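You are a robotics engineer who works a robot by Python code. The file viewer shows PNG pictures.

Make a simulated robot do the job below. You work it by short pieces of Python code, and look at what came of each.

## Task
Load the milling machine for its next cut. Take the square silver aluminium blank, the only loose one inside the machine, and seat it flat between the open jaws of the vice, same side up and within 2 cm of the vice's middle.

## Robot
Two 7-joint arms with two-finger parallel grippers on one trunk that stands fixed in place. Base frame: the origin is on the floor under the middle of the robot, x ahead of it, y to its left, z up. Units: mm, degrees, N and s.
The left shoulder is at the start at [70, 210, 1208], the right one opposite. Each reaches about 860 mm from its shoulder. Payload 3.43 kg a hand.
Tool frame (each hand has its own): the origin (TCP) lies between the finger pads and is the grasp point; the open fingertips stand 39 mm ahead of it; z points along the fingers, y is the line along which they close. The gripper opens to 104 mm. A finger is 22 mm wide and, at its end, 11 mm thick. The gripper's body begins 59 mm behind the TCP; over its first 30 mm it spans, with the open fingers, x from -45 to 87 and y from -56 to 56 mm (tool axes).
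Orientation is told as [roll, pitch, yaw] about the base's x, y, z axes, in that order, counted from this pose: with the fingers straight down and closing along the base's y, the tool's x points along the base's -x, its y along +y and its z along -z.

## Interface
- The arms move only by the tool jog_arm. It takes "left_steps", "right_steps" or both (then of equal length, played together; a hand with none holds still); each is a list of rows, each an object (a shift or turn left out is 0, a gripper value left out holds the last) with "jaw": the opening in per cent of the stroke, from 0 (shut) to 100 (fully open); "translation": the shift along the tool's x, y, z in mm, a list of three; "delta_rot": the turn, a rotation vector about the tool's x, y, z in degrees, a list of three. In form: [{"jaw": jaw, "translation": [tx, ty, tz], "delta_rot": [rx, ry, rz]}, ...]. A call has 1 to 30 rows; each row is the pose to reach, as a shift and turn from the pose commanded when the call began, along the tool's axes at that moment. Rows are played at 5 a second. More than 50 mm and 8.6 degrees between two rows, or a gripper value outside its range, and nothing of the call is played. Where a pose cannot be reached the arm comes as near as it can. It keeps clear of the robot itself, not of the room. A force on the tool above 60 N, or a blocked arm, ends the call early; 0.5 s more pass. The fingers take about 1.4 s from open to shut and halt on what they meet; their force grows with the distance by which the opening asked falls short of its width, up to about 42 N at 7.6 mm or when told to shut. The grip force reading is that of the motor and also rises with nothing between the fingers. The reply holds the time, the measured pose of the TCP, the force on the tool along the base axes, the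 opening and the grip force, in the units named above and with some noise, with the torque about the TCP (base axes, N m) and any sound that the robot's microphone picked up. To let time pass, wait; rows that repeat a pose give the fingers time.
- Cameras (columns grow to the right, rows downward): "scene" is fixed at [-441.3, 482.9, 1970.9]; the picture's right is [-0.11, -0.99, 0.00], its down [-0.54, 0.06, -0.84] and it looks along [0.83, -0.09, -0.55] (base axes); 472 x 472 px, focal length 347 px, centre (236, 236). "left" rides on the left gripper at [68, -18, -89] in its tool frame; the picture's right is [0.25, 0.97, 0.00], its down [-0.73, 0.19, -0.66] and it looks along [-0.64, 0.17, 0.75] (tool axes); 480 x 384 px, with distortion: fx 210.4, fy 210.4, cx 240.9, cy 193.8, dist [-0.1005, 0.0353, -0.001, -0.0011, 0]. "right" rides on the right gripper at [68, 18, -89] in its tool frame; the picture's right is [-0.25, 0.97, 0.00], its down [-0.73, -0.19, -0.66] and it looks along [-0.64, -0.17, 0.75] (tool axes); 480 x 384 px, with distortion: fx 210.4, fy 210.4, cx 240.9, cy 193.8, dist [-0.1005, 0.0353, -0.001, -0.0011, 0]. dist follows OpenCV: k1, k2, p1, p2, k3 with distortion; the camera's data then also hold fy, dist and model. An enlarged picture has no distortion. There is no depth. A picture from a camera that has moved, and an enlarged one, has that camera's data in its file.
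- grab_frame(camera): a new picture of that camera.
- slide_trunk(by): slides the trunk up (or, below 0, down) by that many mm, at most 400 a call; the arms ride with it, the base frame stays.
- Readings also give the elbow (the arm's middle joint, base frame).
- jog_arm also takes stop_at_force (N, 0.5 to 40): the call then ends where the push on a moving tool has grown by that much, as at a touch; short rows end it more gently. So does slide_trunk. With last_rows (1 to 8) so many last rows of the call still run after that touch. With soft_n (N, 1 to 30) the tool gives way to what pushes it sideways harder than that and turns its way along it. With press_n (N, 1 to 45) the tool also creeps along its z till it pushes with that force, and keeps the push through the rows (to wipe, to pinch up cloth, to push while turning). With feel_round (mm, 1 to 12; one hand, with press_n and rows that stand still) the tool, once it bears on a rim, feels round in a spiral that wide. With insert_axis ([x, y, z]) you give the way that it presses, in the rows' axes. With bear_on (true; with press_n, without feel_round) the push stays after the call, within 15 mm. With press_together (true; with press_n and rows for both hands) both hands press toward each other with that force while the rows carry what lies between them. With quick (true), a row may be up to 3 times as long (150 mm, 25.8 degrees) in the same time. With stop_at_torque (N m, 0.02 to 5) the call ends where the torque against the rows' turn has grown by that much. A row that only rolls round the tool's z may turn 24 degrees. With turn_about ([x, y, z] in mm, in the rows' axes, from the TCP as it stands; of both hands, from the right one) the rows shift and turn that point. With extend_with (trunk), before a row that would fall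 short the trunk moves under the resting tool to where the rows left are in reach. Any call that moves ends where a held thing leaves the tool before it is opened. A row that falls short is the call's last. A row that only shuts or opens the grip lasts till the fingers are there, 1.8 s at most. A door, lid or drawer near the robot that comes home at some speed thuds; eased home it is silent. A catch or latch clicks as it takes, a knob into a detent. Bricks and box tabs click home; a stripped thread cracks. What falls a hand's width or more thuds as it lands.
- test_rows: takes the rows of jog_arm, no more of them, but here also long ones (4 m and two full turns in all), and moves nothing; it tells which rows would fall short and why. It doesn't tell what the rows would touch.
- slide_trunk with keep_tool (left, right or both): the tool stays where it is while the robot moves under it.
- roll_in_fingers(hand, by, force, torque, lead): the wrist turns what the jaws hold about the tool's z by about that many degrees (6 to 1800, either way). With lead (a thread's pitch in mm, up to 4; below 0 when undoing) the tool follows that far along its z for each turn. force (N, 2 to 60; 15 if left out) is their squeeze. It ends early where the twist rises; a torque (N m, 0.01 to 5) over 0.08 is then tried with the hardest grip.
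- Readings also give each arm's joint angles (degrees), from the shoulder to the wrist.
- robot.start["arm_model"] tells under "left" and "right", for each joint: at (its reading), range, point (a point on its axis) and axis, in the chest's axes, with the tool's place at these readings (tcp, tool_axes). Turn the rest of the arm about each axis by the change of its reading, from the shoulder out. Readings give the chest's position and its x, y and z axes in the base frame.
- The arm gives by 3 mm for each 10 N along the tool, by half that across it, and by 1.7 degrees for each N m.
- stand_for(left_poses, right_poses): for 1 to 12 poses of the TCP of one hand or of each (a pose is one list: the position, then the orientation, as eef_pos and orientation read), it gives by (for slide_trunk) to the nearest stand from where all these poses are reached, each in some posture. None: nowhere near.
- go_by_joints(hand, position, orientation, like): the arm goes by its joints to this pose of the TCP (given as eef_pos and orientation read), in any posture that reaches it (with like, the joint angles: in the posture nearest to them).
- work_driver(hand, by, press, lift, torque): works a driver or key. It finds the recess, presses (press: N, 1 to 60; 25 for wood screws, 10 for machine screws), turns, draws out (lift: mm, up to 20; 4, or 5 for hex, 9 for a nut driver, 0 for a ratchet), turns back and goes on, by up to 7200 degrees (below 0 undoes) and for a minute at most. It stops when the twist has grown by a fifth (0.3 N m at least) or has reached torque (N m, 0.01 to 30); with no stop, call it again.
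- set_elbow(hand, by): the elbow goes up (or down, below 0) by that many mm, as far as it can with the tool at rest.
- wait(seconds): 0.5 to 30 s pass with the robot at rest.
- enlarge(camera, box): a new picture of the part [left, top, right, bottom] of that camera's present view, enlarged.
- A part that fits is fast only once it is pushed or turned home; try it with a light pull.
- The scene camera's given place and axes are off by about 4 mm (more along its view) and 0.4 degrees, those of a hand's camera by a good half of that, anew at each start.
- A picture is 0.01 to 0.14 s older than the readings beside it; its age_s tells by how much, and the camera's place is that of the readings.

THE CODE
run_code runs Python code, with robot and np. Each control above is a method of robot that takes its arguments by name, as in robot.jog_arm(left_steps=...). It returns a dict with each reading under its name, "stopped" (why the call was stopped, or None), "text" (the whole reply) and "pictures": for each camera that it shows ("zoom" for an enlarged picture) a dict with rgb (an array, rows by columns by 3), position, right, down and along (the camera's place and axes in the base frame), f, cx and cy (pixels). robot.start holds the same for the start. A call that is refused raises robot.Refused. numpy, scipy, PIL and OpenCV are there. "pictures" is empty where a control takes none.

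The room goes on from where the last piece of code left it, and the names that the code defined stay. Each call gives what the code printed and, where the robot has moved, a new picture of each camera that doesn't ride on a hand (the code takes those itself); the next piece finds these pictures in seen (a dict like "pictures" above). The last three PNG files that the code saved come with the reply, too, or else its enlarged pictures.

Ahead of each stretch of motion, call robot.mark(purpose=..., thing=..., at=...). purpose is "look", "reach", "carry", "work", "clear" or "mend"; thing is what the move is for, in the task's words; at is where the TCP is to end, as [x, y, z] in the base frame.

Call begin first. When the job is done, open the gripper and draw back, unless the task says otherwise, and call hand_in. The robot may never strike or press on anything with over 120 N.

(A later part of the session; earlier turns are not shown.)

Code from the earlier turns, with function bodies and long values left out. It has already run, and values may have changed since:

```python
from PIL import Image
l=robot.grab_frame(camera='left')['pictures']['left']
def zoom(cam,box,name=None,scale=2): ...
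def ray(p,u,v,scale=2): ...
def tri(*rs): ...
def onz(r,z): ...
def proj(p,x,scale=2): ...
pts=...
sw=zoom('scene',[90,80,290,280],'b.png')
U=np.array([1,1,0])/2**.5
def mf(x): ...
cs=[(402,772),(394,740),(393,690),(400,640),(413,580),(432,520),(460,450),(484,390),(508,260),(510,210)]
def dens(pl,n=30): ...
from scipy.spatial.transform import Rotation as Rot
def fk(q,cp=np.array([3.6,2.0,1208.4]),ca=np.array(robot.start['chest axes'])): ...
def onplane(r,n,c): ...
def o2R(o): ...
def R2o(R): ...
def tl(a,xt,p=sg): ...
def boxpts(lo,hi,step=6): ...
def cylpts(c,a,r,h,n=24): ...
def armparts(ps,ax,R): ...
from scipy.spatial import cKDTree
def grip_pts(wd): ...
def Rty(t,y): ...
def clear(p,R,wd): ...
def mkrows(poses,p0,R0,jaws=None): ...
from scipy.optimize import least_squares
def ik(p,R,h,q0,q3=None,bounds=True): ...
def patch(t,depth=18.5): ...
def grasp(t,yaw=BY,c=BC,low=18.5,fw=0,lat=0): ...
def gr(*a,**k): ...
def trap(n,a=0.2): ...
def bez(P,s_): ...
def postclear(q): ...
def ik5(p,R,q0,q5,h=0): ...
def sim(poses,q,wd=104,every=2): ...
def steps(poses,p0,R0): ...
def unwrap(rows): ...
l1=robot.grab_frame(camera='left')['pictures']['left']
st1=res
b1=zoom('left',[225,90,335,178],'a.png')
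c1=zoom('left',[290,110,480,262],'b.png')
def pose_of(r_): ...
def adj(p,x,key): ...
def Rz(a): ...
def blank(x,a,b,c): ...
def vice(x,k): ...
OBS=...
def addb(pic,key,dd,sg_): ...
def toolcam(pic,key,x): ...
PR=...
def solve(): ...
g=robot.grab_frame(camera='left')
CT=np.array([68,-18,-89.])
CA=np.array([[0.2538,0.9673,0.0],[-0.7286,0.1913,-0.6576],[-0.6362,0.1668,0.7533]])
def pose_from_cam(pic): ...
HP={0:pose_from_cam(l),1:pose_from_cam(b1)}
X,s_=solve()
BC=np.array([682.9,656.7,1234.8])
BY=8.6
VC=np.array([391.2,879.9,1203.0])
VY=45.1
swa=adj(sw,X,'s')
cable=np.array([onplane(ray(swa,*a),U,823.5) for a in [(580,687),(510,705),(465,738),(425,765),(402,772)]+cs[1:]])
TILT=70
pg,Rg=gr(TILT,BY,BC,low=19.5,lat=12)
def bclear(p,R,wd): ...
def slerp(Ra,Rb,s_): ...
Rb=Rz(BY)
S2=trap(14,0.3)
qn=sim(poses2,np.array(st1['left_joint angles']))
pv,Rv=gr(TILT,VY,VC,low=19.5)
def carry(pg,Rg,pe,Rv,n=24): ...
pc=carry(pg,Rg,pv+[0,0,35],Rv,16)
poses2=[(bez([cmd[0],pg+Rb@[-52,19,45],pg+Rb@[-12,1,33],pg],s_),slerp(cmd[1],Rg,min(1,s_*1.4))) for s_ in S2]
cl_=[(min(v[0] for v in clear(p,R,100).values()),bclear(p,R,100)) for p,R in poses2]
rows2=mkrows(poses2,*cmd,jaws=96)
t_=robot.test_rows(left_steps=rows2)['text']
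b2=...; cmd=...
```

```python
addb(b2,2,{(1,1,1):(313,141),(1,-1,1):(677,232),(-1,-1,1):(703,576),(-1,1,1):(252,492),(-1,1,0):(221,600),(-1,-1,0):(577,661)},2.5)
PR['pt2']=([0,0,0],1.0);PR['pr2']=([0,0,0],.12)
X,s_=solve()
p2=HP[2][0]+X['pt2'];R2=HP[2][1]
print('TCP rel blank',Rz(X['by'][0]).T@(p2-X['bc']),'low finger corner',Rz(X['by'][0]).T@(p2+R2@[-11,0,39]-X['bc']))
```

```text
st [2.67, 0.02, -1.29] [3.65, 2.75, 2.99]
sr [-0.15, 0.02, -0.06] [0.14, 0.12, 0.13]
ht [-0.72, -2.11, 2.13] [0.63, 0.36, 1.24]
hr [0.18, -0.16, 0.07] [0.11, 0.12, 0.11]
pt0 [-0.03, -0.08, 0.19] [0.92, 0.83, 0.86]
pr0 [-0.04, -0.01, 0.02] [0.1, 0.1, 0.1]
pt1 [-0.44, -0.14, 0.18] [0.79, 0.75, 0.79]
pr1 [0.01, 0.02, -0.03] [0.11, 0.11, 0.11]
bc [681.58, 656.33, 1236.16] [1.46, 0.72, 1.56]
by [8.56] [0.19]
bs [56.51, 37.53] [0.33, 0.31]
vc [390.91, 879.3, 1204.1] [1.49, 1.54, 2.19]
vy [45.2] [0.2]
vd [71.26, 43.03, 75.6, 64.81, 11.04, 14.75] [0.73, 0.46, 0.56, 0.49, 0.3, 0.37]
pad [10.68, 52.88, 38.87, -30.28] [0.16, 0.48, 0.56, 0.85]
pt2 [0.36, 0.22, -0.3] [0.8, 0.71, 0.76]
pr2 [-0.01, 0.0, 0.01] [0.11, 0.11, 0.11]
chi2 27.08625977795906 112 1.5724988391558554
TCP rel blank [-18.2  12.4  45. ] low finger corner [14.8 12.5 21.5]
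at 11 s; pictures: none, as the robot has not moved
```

```python
st3=robot.jog_arm(left_steps=[{'jaw':0}]);print(st3['text'],st3['stopped'])
b3=zoom('left',[130,90,330,250],'b.png')
```

```text
time_s: 12.4
left_eef_pos: [662.8, 667.1, 1280.3]
left_orientation: [0.4, 70.0, -171.1]
left_force: [1.0, 1.1, 2.3]
left_mean force: [0.2, -0.08, 0.33]
left_moment: [0.02, -0.01, 0.0]
left_width: 56.8
left_grip_force: 41.3
left_joint angles: [131.7, 34.9, 124.7, 43.6, 53.7, -3.0, 9.0]
left_elbow: [289.9, 429.6, 1381.6]
right_eef_pos: [320.7, -144.4, 1421.5]
right_orientation: [-0.1, 0.2, 0.1]
right_force: [-0.8, -0.5, 0.7]
right_mean force: [-0.12, 0.0, -0.09]
right_moment: [0.0, 0.01, 0.01]
right_width: 104.1
right_grip_force: 0.1
right_joint angles: [169.6, 22.5, -140.4, 88.1, 72.2, 115.2, -70.7]
right_elbow: [152.1, -327.3, 1533.8]
left joints allow a turn about the tool's z of: [360.0, -180.0]
trunk travel left (down, up): [-703.0, 237.0]
chest position: [4.0, 1.6, 1207.0]
chest axes: [[1.0, 0.0, -0.0033], [0.0, 1.0, -0.0015], [0.0033, 0.0015, 1.0]] None
at 12 s; pictures: scene, b.png
```

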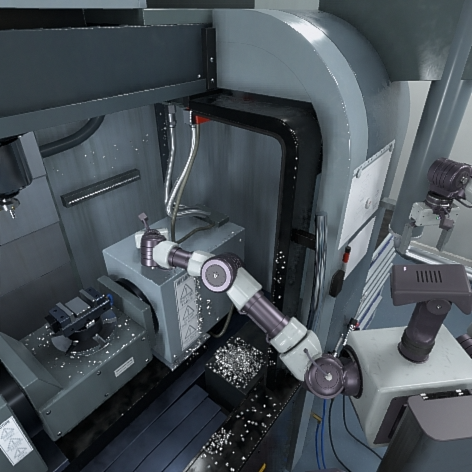

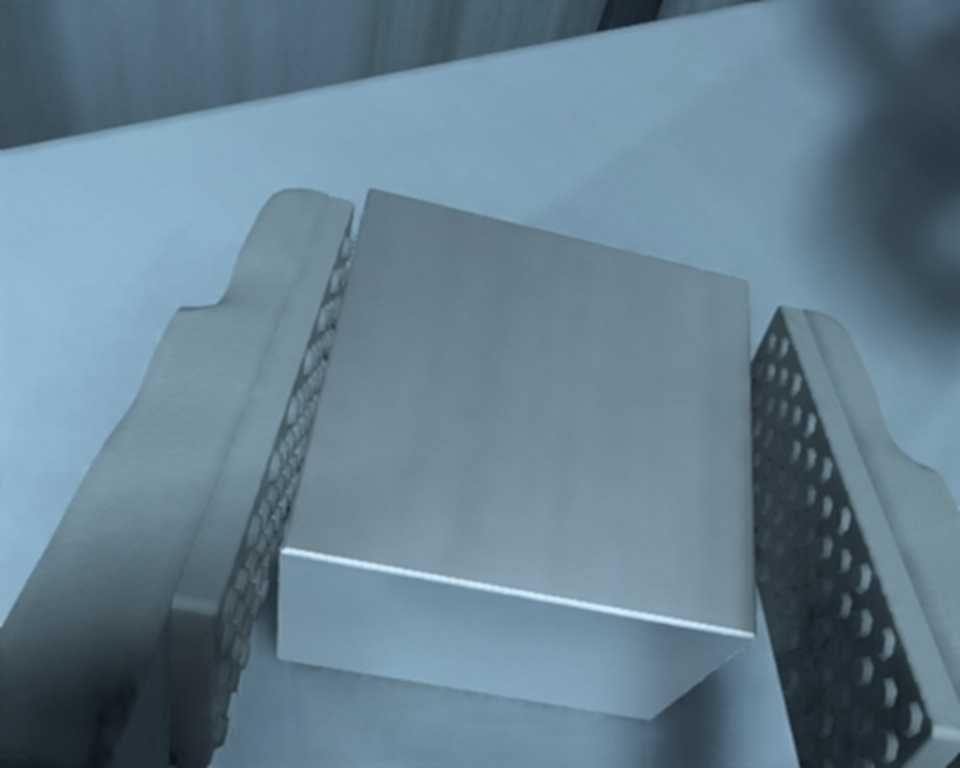

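```python
def fit_tool(pic,dd,x0=None):
    HP['t']=pose_from_cam(pic);tc=toolcam(pic,'t',X)
    Rn=Rg.T@Rz(BY)
    def f(v):
        R=Rn@Rot.from_rotvec(v[3:],degrees=True).as_matrix()
        return np.concatenate([proj(tc,v[:3]+R@[a*X['bs'][0]/2,b*X['bs'][0]/2,c*X['bs'][1]])-px for (a,b,c),px in dd.items()])
    s_=least_squares(f,np.r_[-35,0,30,0,0,0.]);print('blank in tool',s_.x[:3],'level axes',Rn.T@s_.x[:3],'turn',s_.x[3:],'res',np.abs(s_.fun).max());return s_.x
bt=fit_tool(b3,{(1,1,1):(369,187),(1,-1,1):(748,281),(-1,-1,1):(755,636),(-1,1,1):(280,550),(-1,1,0):(277,659),(-1,-1,0):(651,720)})
VC=np.array([390.9,879.3,1204.1]);VY=45.1
Rv=Rz(VY-BY)@Rg
pv=VC-Rv@bt[:3]-[0,0,2];print('pv',pv)
ph=pv+[0,0,32]
pc=[]
for s_ in trap(20,0.3):
    p=bez([pg,pg+Rb@[-6,6,40],pg+Rb@[-50,150,25],ph+[45,-25,40],ph],s_)
    k=np.clip((s_-0.2)/0.75,0,1);k=k*k*(3-2*k);pc.append((p,slerp(Rg,Rv,k)))
print(steps(pc,*cmd),[min(v[0] for v in clear(p,R,57).values()) for p,R in pc],[round(p[2]) for p,R in pc])
rows=mkrows(pc,*cmd)
t_=robot.test_rows(left_steps=mkrows(pc+[(pv-[0,0,5],Rv)],*cmd))['text'];print(t_)
if 'every row' in t_ and np.abs(bt[3:]).max()<3:
    robot.mark(purpose='carry',thing='square silver aluminium blank',at=[float(x) for x in pv])
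    st4=robot.jog_arm(left_steps=rows);print(st4['text'],st4['stopped']);cmd=pc[-1]
    l4=robot.grab_frame(camera='left')['pictures']['left']
    Image.fromarray(l4['rgb']).resize((960,768),Image.LANCZOS).save('a.png')
    b4=zoom('left',[130,115,340,283],'b.png')
    s4=zoom('scene',[35,255,135,355],'c.png')
    HP[4]=pose_from_cam(b4);print(HP[4][0],R2o(HP[4][1]))
    X['pt4']=X['pr4']=np.zeros(3)
    for k in pts:print(k,proj(adj(b4,X,4),vice(X,k)))
```

```text
blank in tool [-37.8  -0.2  29.1] level axes [ 14.4   0.2 -45.5] turn [-0.2  0.2 -0.1] res 0.9010791504258577
pv [ 380.9  869.  1247.6]
(np.float64(33.42098625634805), np.float64(5.159355598747436)) [7, 8, 11, 16, 26, 42, 61, 82, 104, 128, 151, 176, 200, 223, 243, 258, 269, 276, 280, 281] [1279, 1282, 1286, 1291, 1296, 1300, 1304, 1306, 1307, 1308, 1308, 1307, 1305, 1301, 1297, 1292, 1287, 1283, 1281, 1280]
every row is in reach
time_s: 17.6
left_eef_pos: [379.8, 869.4, 1282.4]
left_orientation: [1.3, 70.2, -133.6]
left_force: [0.8, 0.4, -3.7]
left_moment: [-0.02, 0.01, 0.02]
left_width: 56.8
left_grip_force: 40.6
left_joint angles: [151.3, 40.6, 96.6, 64.8, 43.9, -9.6, 6.7]
left_elbow: [193.3, 464.1, 1425.2]
right_eef_pos: [320.6, -144.2, 1421.6]
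right_orientation: [-0.1, 0.2, 0.1]
right_force: [0.1, -0.4, -0.5]
right_moment: [-0.02, -0.05, 0.01]
right_width: 104.1
right_grip_force: 0.1
right_joint angles: [169.5, 22.6, -140.7, 88.2, 72.8, 115.3, -70.4]
right_elbow: [154.9, -327.9, 1530.9]
left joints allow a turn about the tool's z of: [360.0, -180.0]
trunk travel left (down, up): [-703.0, 237.0]
chest position: [4.5, 3.3, 1207.7]
chest axes: [[1.0, 0.0, -0.0025], [0.0, 1.0, -0.0024], [0.0025, 0.0024, 1.0]] None
[ 380.2  867.7 1283.1] [   0.8   70.3 -134.2]
sBL [354.1 281.4]
sBR [544.2 320.9]
sFR [518.8 643.1]
sFL [287.3 609.3]
rBI [612.5 288.4]
rBO [660.8 298.9]
rFO [658.8 656.5]
rFI [599.4 647.8]
lBO [254.6 210.8]
lBI [309.8 222.7]
lFI [220.6 592. ]
lFO [150.5 581.7]
at 18 s; pictures: scene, a.png, b.png, c.png
```

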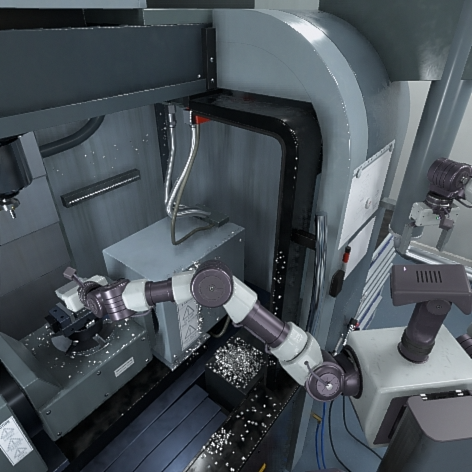

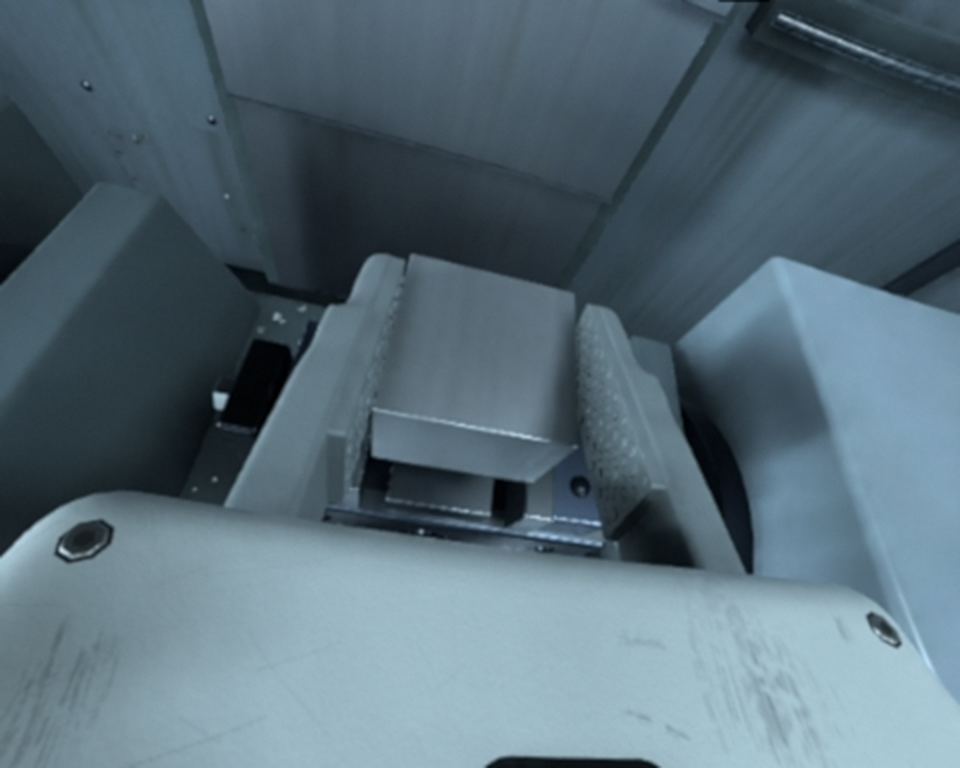

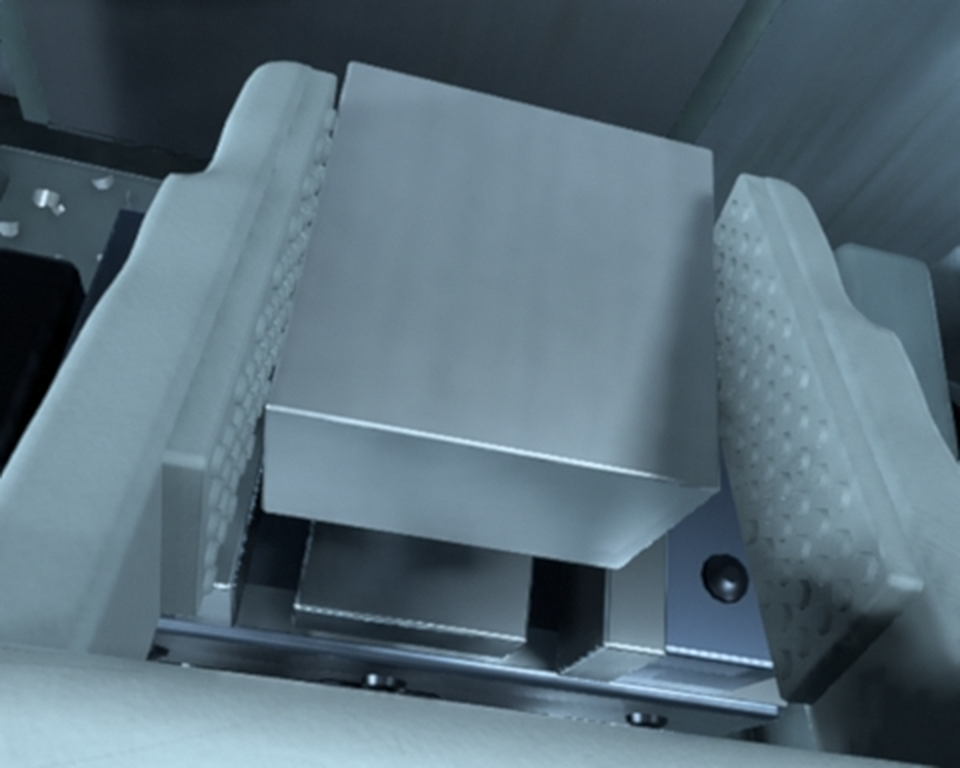

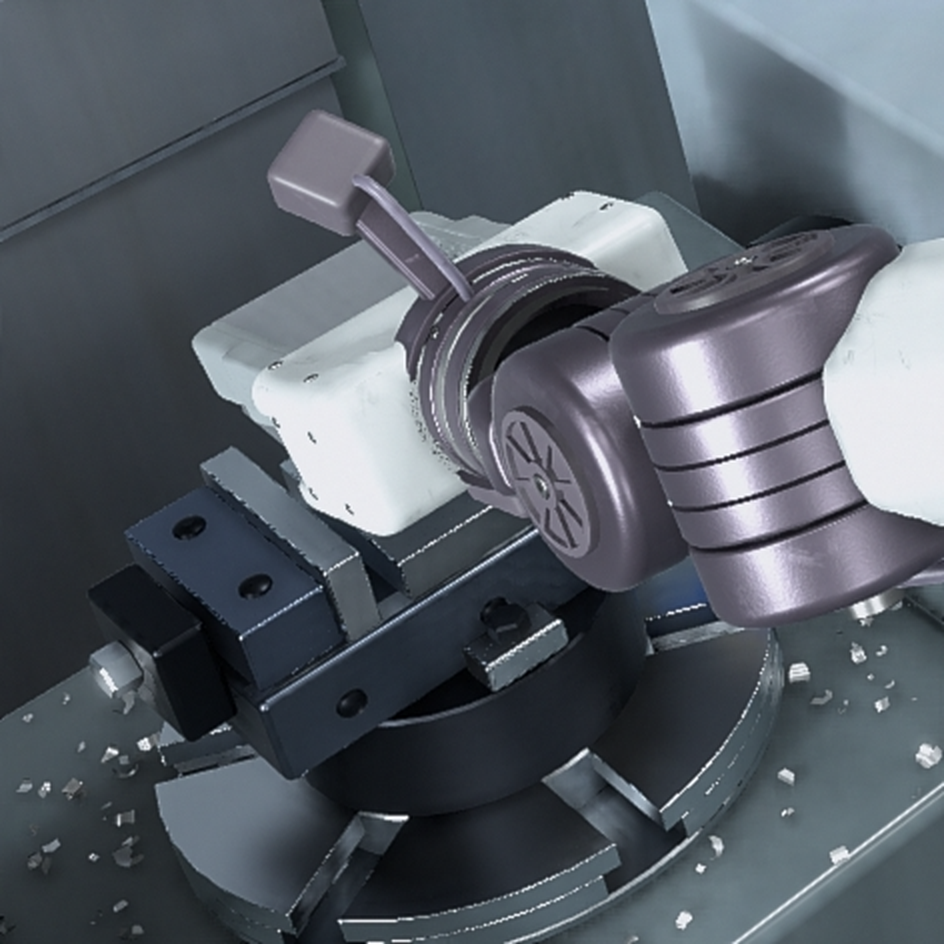

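```python
for k,px in {'sFL':(294,606),'sFR':(526,641),'rFI':(607,644),'rFO':(666,653),'lFI':(233,587)}.items():
    OBS.append((b4,4,px,lambda x,k=k:vice(x,k),2.5))
PR['pt4']=([0,0,0],1.0);PR['pr4']=([0,0,0],.15)
X,s_=solve()
bt=fit_tool(b4,{(1,1,1):(350,60),(1,-1,1):(712,150),(-1,-1,1):(719,488),(-1,1,1):(265,406),(-1,1,0):(262,511),(-1,-1,0):(619,570)})
p4=HP[4][0]+X['pt4'];R4=Rot.from_rotvec(X['pr4'],degrees=True).as_matrix()@HP[4][1]
bw=p4+R4@bt[:3];Rbw=R4@Rg.T@Rz(BY)@Rot.from_rotvec(bt[3:],degrees=True).as_matrix()
RV=Rz(X['vy'][0])
err=RV.T@(bw-X['vc']);rerr=Rot.from_matrix(RV.T@Rbw).as_rotvec(degrees=True)
print('blank rel vice',err,rerr)
```

```text
st [3.48, 0.47, -1.71] [2.82, 2.62, 2.71]
sr [-0.15, 0.02, -0.1] [0.13, 0.12, 0.12]
ht [-0.8, -2.02, 2.35] [0.63, 0.35, 1.2]
hr [0.19, -0.17, 0.1] [0.11, 0.12, 0.11]
pt0 [0.26, 0.06, 0.06] [0.88, 0.81, 0.81]
pr0 [-0.03, -0.02, -0.0] [0.1, 0.1, 0.1]
pt1 [-0.25, -0.32, 0.3] [0.76, 0.72, 0.77]
pr1 [-0.0, 0.01, -0.04] [0.11, 0.11, 0.11]
bc [682.01, 656.11, 1236.05] [1.37, 0.67, 1.45]
by [8.54] [0.19]
bs [56.51, 37.54] [0.32, 0.3]
vc [391.76, 879.23, 1203.86] [1.23, 1.05, 1.79]
vy [45.14] [0.18]
vd [71.42, 43.12, 75.47, 64.65, 11.1, 14.78] [0.6, 0.39, 0.5, 0.43, 0.26, 0.37]
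pad [10.67, 52.8, 38.88, -30.14] [0.16, 0.47, 0.56, 0.81]
pt2 [0.58, 0.04, -0.22] [0.77, 0.67, 0.72]
pr2 [-0.01, -0.0, 0.0] [0.11, 0.11, 0.11]
pt4 [-0.73, 0.19, -0.04] [0.75, 0.83, 0.86]
pr4 [0.01, 0.03, 0.03] [0.15, 0.14, 0.14]
chi2 29.97654701201312 122 1.6144000914971115
blank in tool [-37.8  -0.2  29. ] level axes [ 14.4   0.2 -45.4] turn [-0.1  0.4 -0.1] res 0.9456327423054063
blank rel vice [-2.1  0.7 33.9] [-0.4  0.1 -0.2]
at 18 s; pictures: none, as the robot has not moved
```

```python
dz=[3,8,13,18,23,27,30,32,33.5,35,36.3,37.6,38.9]
pd=[]
for i,z in enumerate(dz):
    k=min(1,(i+1)/3)
    pd.append((cmd[0]+RV@np.array([-err[0]*k,(-err[1]-0.2)*k,-z]),Rot.from_rotvec(-RV@rerr*k*0.8,degrees=True).as_matrix()@cmd[1]))
robot.mark(purpose='carry',thing='square silver aluminium blank',at=[float(x) for x in pd[8][0]])
st5=robot.jog_arm(left_steps=mkrows(pd,*cmd),stop_at_force=5);print(st5['text'],st5['stopped'])
b5=zoom('left',[130,115,340,283],'b.png')
s5=zoom('scene',[42,277,122,357],'c.png')
HP[5]=pose_from_cam(b5);print(HP[5][0],R2o(HP[5][1]))
```

```text
time_s: 20.4
left_eef_pos: [382.2, 869.0, 1248.3]
left_orientation: [-0.5, 70.1, -135.3]
left_force: [-1.2, -1.0, -0.8]
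left_moment: [-0.09, 0.03, -0.03]
left_width: 56.8
left_grip_force: 40.0
left_joint angles: [148.1, 41.8, 98.4, 67.4, 43.4, -13.8, 4.9]
left_elbow: [202.4, 469.8, 1415.6]
right_eef_pos: [320.7, -144.1, 1421.5]
right_orientation: [-0.1, 0.2, 0.1]
right_force: [-0.2, -0.1, -0.5]
right_moment: [0.03, -0.01, 0.02]
right_width: 104.1
right_grip_force: 0.0
right_joint angles: [169.4, 22.5, -140.6, 88.1, 72.7, 115.2, -70.4]
right_elbow: [154.4, -325.5, 1532.8]
left joints allow a turn about the tool's z of: [360.0, -190.0]
trunk travel left (down, up): [-703.0, 237.0]
chest position: [4.4, 3.1, 1207.7]
chest axes: [[1.0, 0.0, -0.0025], [0.0, 1.0, -0.0021], [0.0025, 0.0021, 1.0]]
stopped in row 11 (left hand): the force on the tool changed by as much as was asked; the commanded pose now lies on the row's line, as far along as the tool got stopped in row 11 (left hand): the force on the tool changed by as much as was asked; the commanded pose now lies on the row's line, as far along as the tool got
[ 383.4  868.5 1249.7] [  -0.4   70.1 -135.2]
at 20 s; pictures: scene, b.png, c.png
```

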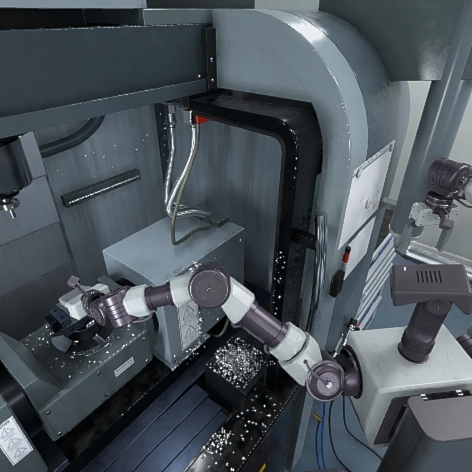

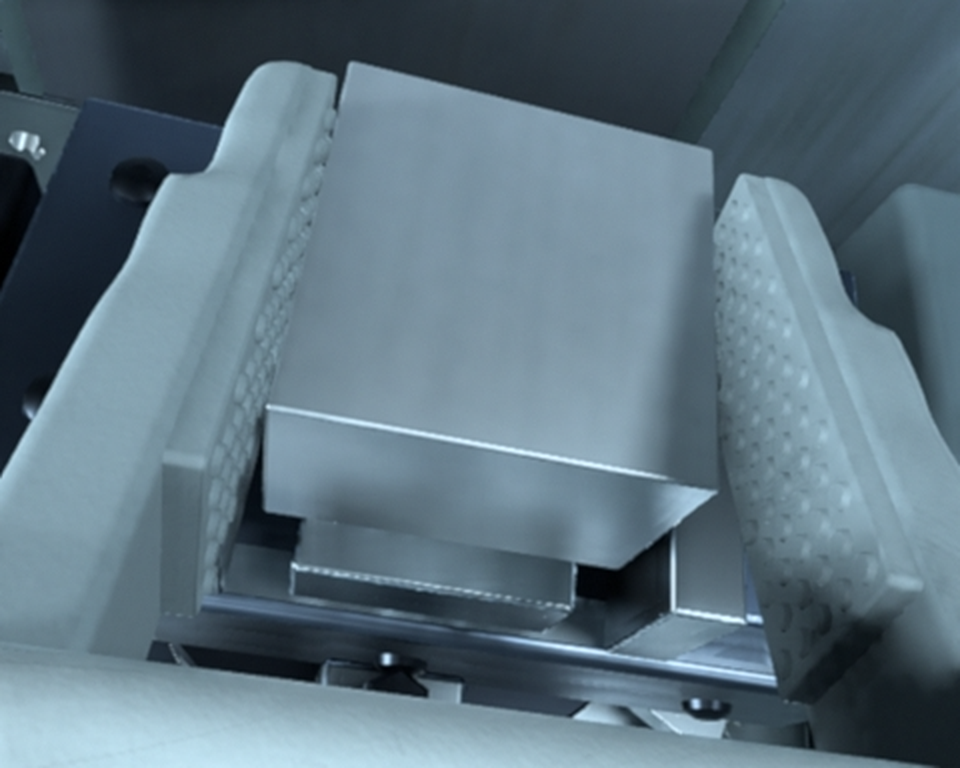

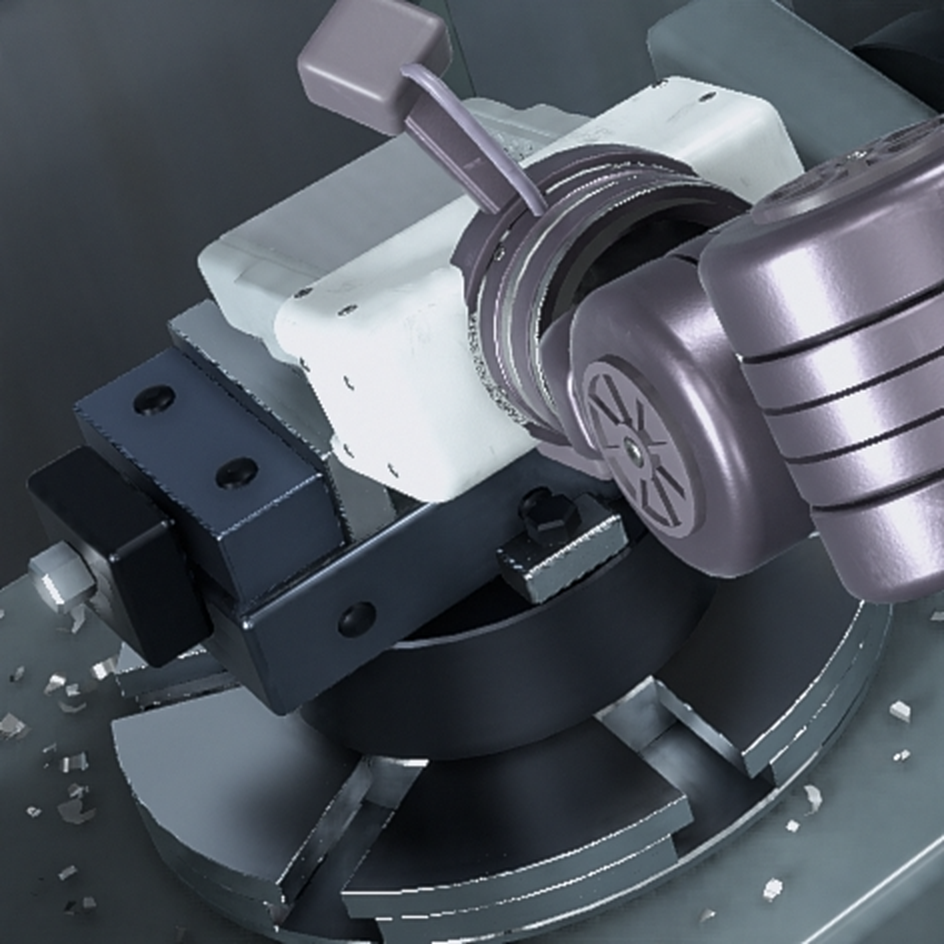

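```python
cmd=(np.array(st5['left_eef_pos']),pd[-1][1])
pe=cmd[0]+RV@np.array([-110,0,85])
pr=[(bez([cmd[0],cmd[0]+RV@[-25,0,45],pe],s_),cmd[1]) for s_ in trap(9,0.3)]
qe=sim(pr,np.array(st5['left_joint angles']),85,1)
rows=[{'jaw':82}]+mkrows(pr,*cmd,jaws=82)
t_=robot.test_rows(left_steps=rows)['text'];print(t_)
if 'every row' in t_ and postclear(qe)>20:
    robot.mark(purpose='clear',thing='square silver aluminium blank',at=[float(x) for x in pe])
    st6=robot.jog_arm(left_steps=rows);print(st6['text'],st6['stopped']);cmd=pr[-1]
    l6=robot.grab_frame(camera='left')['pictures']['left']
    Image.fromarray(l6['rgb']).resize((960,768),Image.LANCZOS).save('a.png')
    u,v=proj(l6,VC+[0,0,15],1);u=int(u);v=int(v)
    b6=zoom('left',[u-65,v-52,u+65,v+52],'b.png')
    s6=zoom('scene',[42,277,122,357],'c.png')
```

```text
[ 381.1  867.9 1251. ] [147.8  41.7  98.6  67.6  43.2 -14.    4.8] 0.0 [ 477.1  187.  1413.7] [87, 57, 49] 281
[ 377.5  864.2 1258.8] [148.7  40.8  97.5  68.6  43.9 -13.7   4.6] 0.0 [ 473.   185.3 1419.8] [87, 58, 49] 280
[ 370.   856.8 1271.6] [150.4  39.   95.6  70.7  45.1 -13.4   4. ] 0.0 [ 465.4  182.  1430.7] [87, 58, 49] 280
[ 359.9  846.5 1285.3] [152.2  36.8  93.4  73.6  46.8 -13.1   2.9] 0.0 [ 455.4  177.8 1443.5] [86, 59, 50] 280
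[ 347.5  834.2 1298.8] [154.2  34.3  91.   77.   48.8 -12.9   1.4] 0.0 [ 443.8  173.1 1457. ] [85, 59, 50] 280
[ 333.1  819.6 1312. ] [156.2  31.7  88.4  80.9  51.  -12.7  -0.4] 0.0 [ 430.3  168.2 1471. ] [84, 59, 49] 280
[ 318.1  804.6 1323.8] [158.1  29.1  85.8  84.7  53.2 -12.2  -2.5] 0.0 [ 416.4  163.5 1483.8] [84, 59, 49] 280
[ 308.1  794.5 1331. ] [159.3  27.5  84.2  87.2  54.7 -11.9  -3.9] 0.0 [ 407.   160.7 1491.5] [84, 59, 49] 280
[ 304.6  791.  1333.3] [159.7  26.9  83.7  88.   55.1 -11.7  -4.4] 0.0 [ 403.8  159.8 1494.1] [84, 59, 49] 280
every row is in reach
time_s: 23.9
left_eef_pos: [302.8, 792.2, 1334.9]
left_orientation: [-0.5, 70.0, -135.3]
left_force: [-0.6, 0.2, 0.1]
left_moment: [-0.01, 0.02, 0.02]
left_width: 85.2
left_grip_force: 0.1
left_joint angles: [154.5, 27.6, 77.7, 86.2, 62.4, -15.2, 0.0]
left_elbow: [193.8, 400.5, 1481.9]
right_eef_pos: [320.4, -144.4, 1421.6]
right_orientation: [-0.1, 0.2, 0.1]
right_force: [0.3, 0.0, -0.1]
right_moment: [0.01, 0.03, 0.0]
right_width: 104.1
right_grip_force: 0.0
right_joint angles: [169.4, 22.4, -140.6, 88.0, 72.7, 115.2, -70.5]
right_elbow: [154.8, -328.5, 1531.4]
left joints allow a turn about the tool's z of: [180.0, -180.0]
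trunk travel left (down, up): [-703.0, 237.0]
chest position: [1.5, 2.8, 1207.2]
chest axes: [[1.0, 0.0, -0.0021], [0.0, 1.0, -0.0015], [0.0021, 0.0015, 1.0]] None
at 24 s; pictures: scene, a.png, b.png, c.png
```

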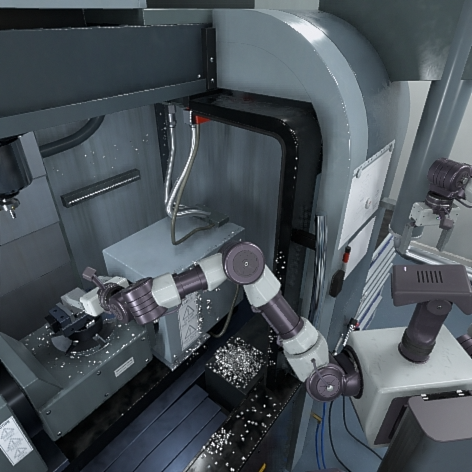

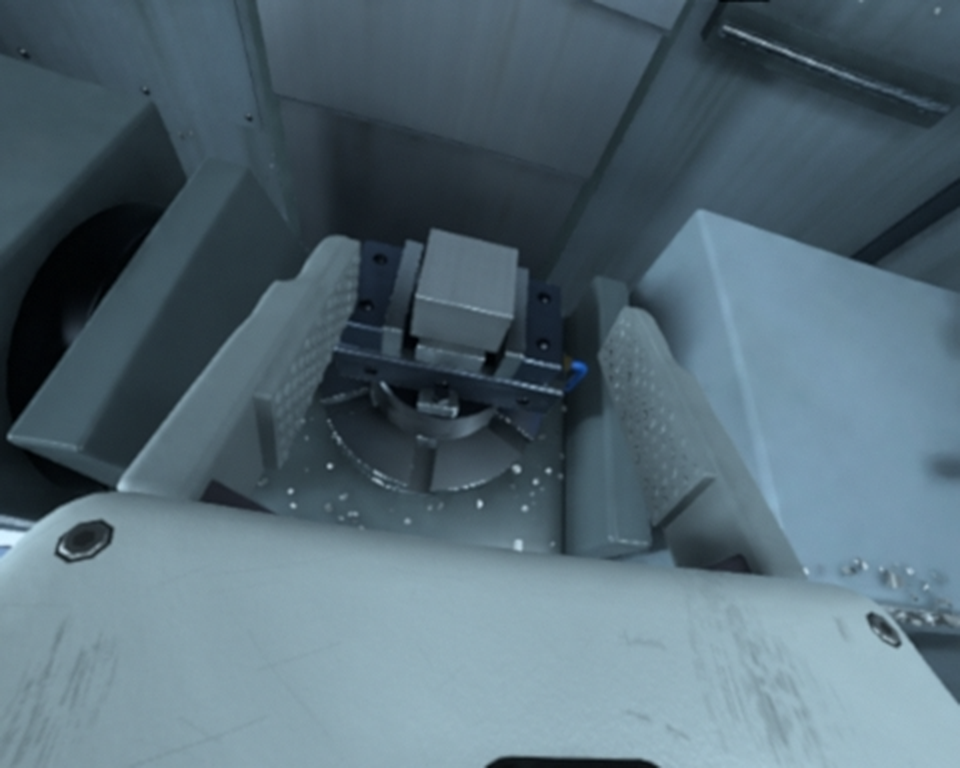

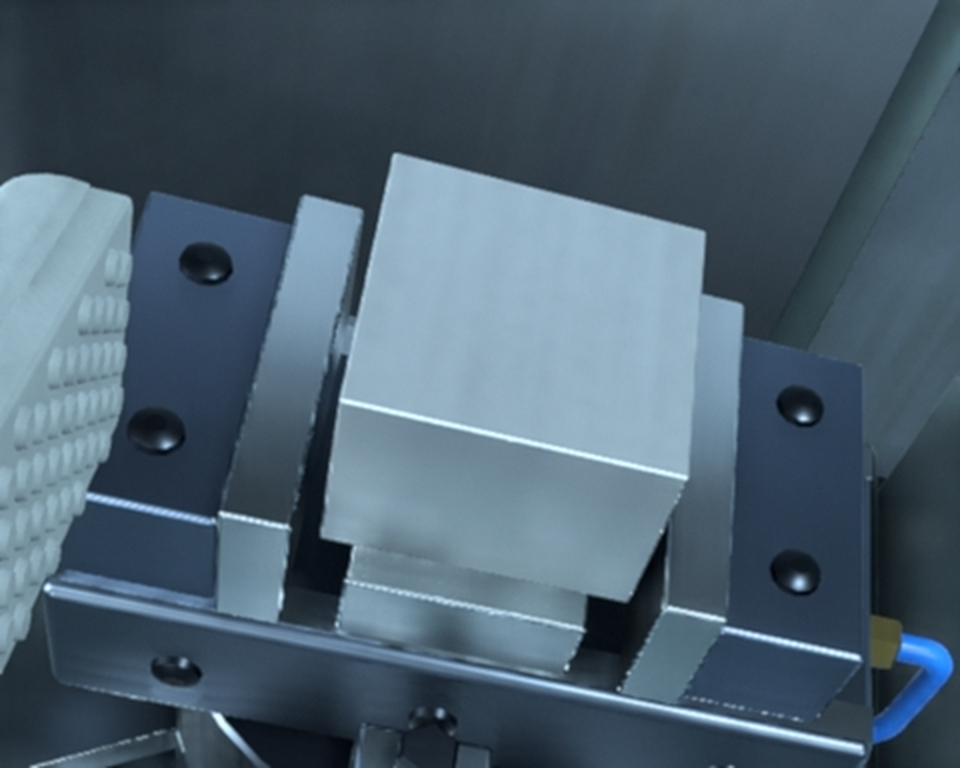

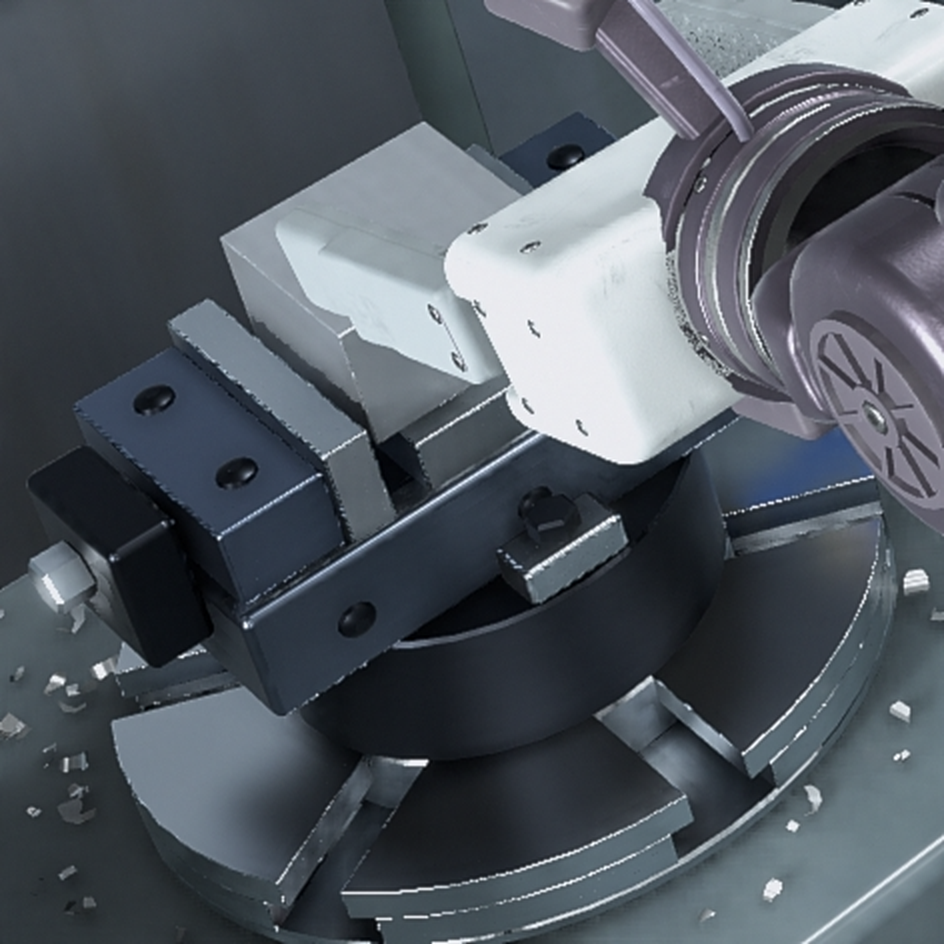

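```python
HP[6]=pose_from_cam(b6);PR['pt6']=([0,0,0],1.0);PR['pr6']=([0,0,0],.15);PR['fin']=([0,0,0],30);PR['finrot']=([0,0,0],20)
def fin(x,a,b,c): return x['vc']+Rz(x['vy'][0])@(x['fin']+Rot.from_rotvec(x['finrot'],degrees=True).apply([a*x['bs'][0]/2,b*x['bs'][0]/2,c*x['bs'][1]]))
for k,px in {'sFL':(346,582),'sFR':(583,630),'rFI':(666,607),'rFO':(726,620),'lFI':(289,527),'lFO':(221,514),'lBO':(302,195),'lBI':(363,209),'rBO':(744,304)}.items():
    OBS.append((b6,6,px,lambda x,k=k:vice(x,k),2.5))
for c,px in {(1,1,1):(394,152),(1,-1,1):(705,231),(-1,-1,1):(686,478),(-1,1,1):(341,400),(-1,1,0):(321,537),(-1,-1,0):(628,601)}.items():
    OBS.append((b6,6,px,lambda x,c=c:fin(x,*c),2.5))
for c,px in {(1,1,1):(220,238),(1,-1,1):(421,120),(-1,1,1):(341,335),(-1,1,0):(376,443)}.items():
    OBS.append((s6,'s',px,lambda x,c=c:fin(x,*c),2.5))
import io,contextlib
with contextlib.redirect_stdout(io.StringIO()): X,s_=solve()
print('offset from seat middle',X['fin'],'turn',X['finrot'],'max res',np.abs(s_.fun).max())
```

```text
offset from seat middle [ 0.4 -0.5  0.6] turn [-0.1 -0.2  0.2] max res 1.6027535187238413
at 24 s; pictures: none, as the robot has not moved
```

Request:
hand_in()

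```text
Handed in.
```

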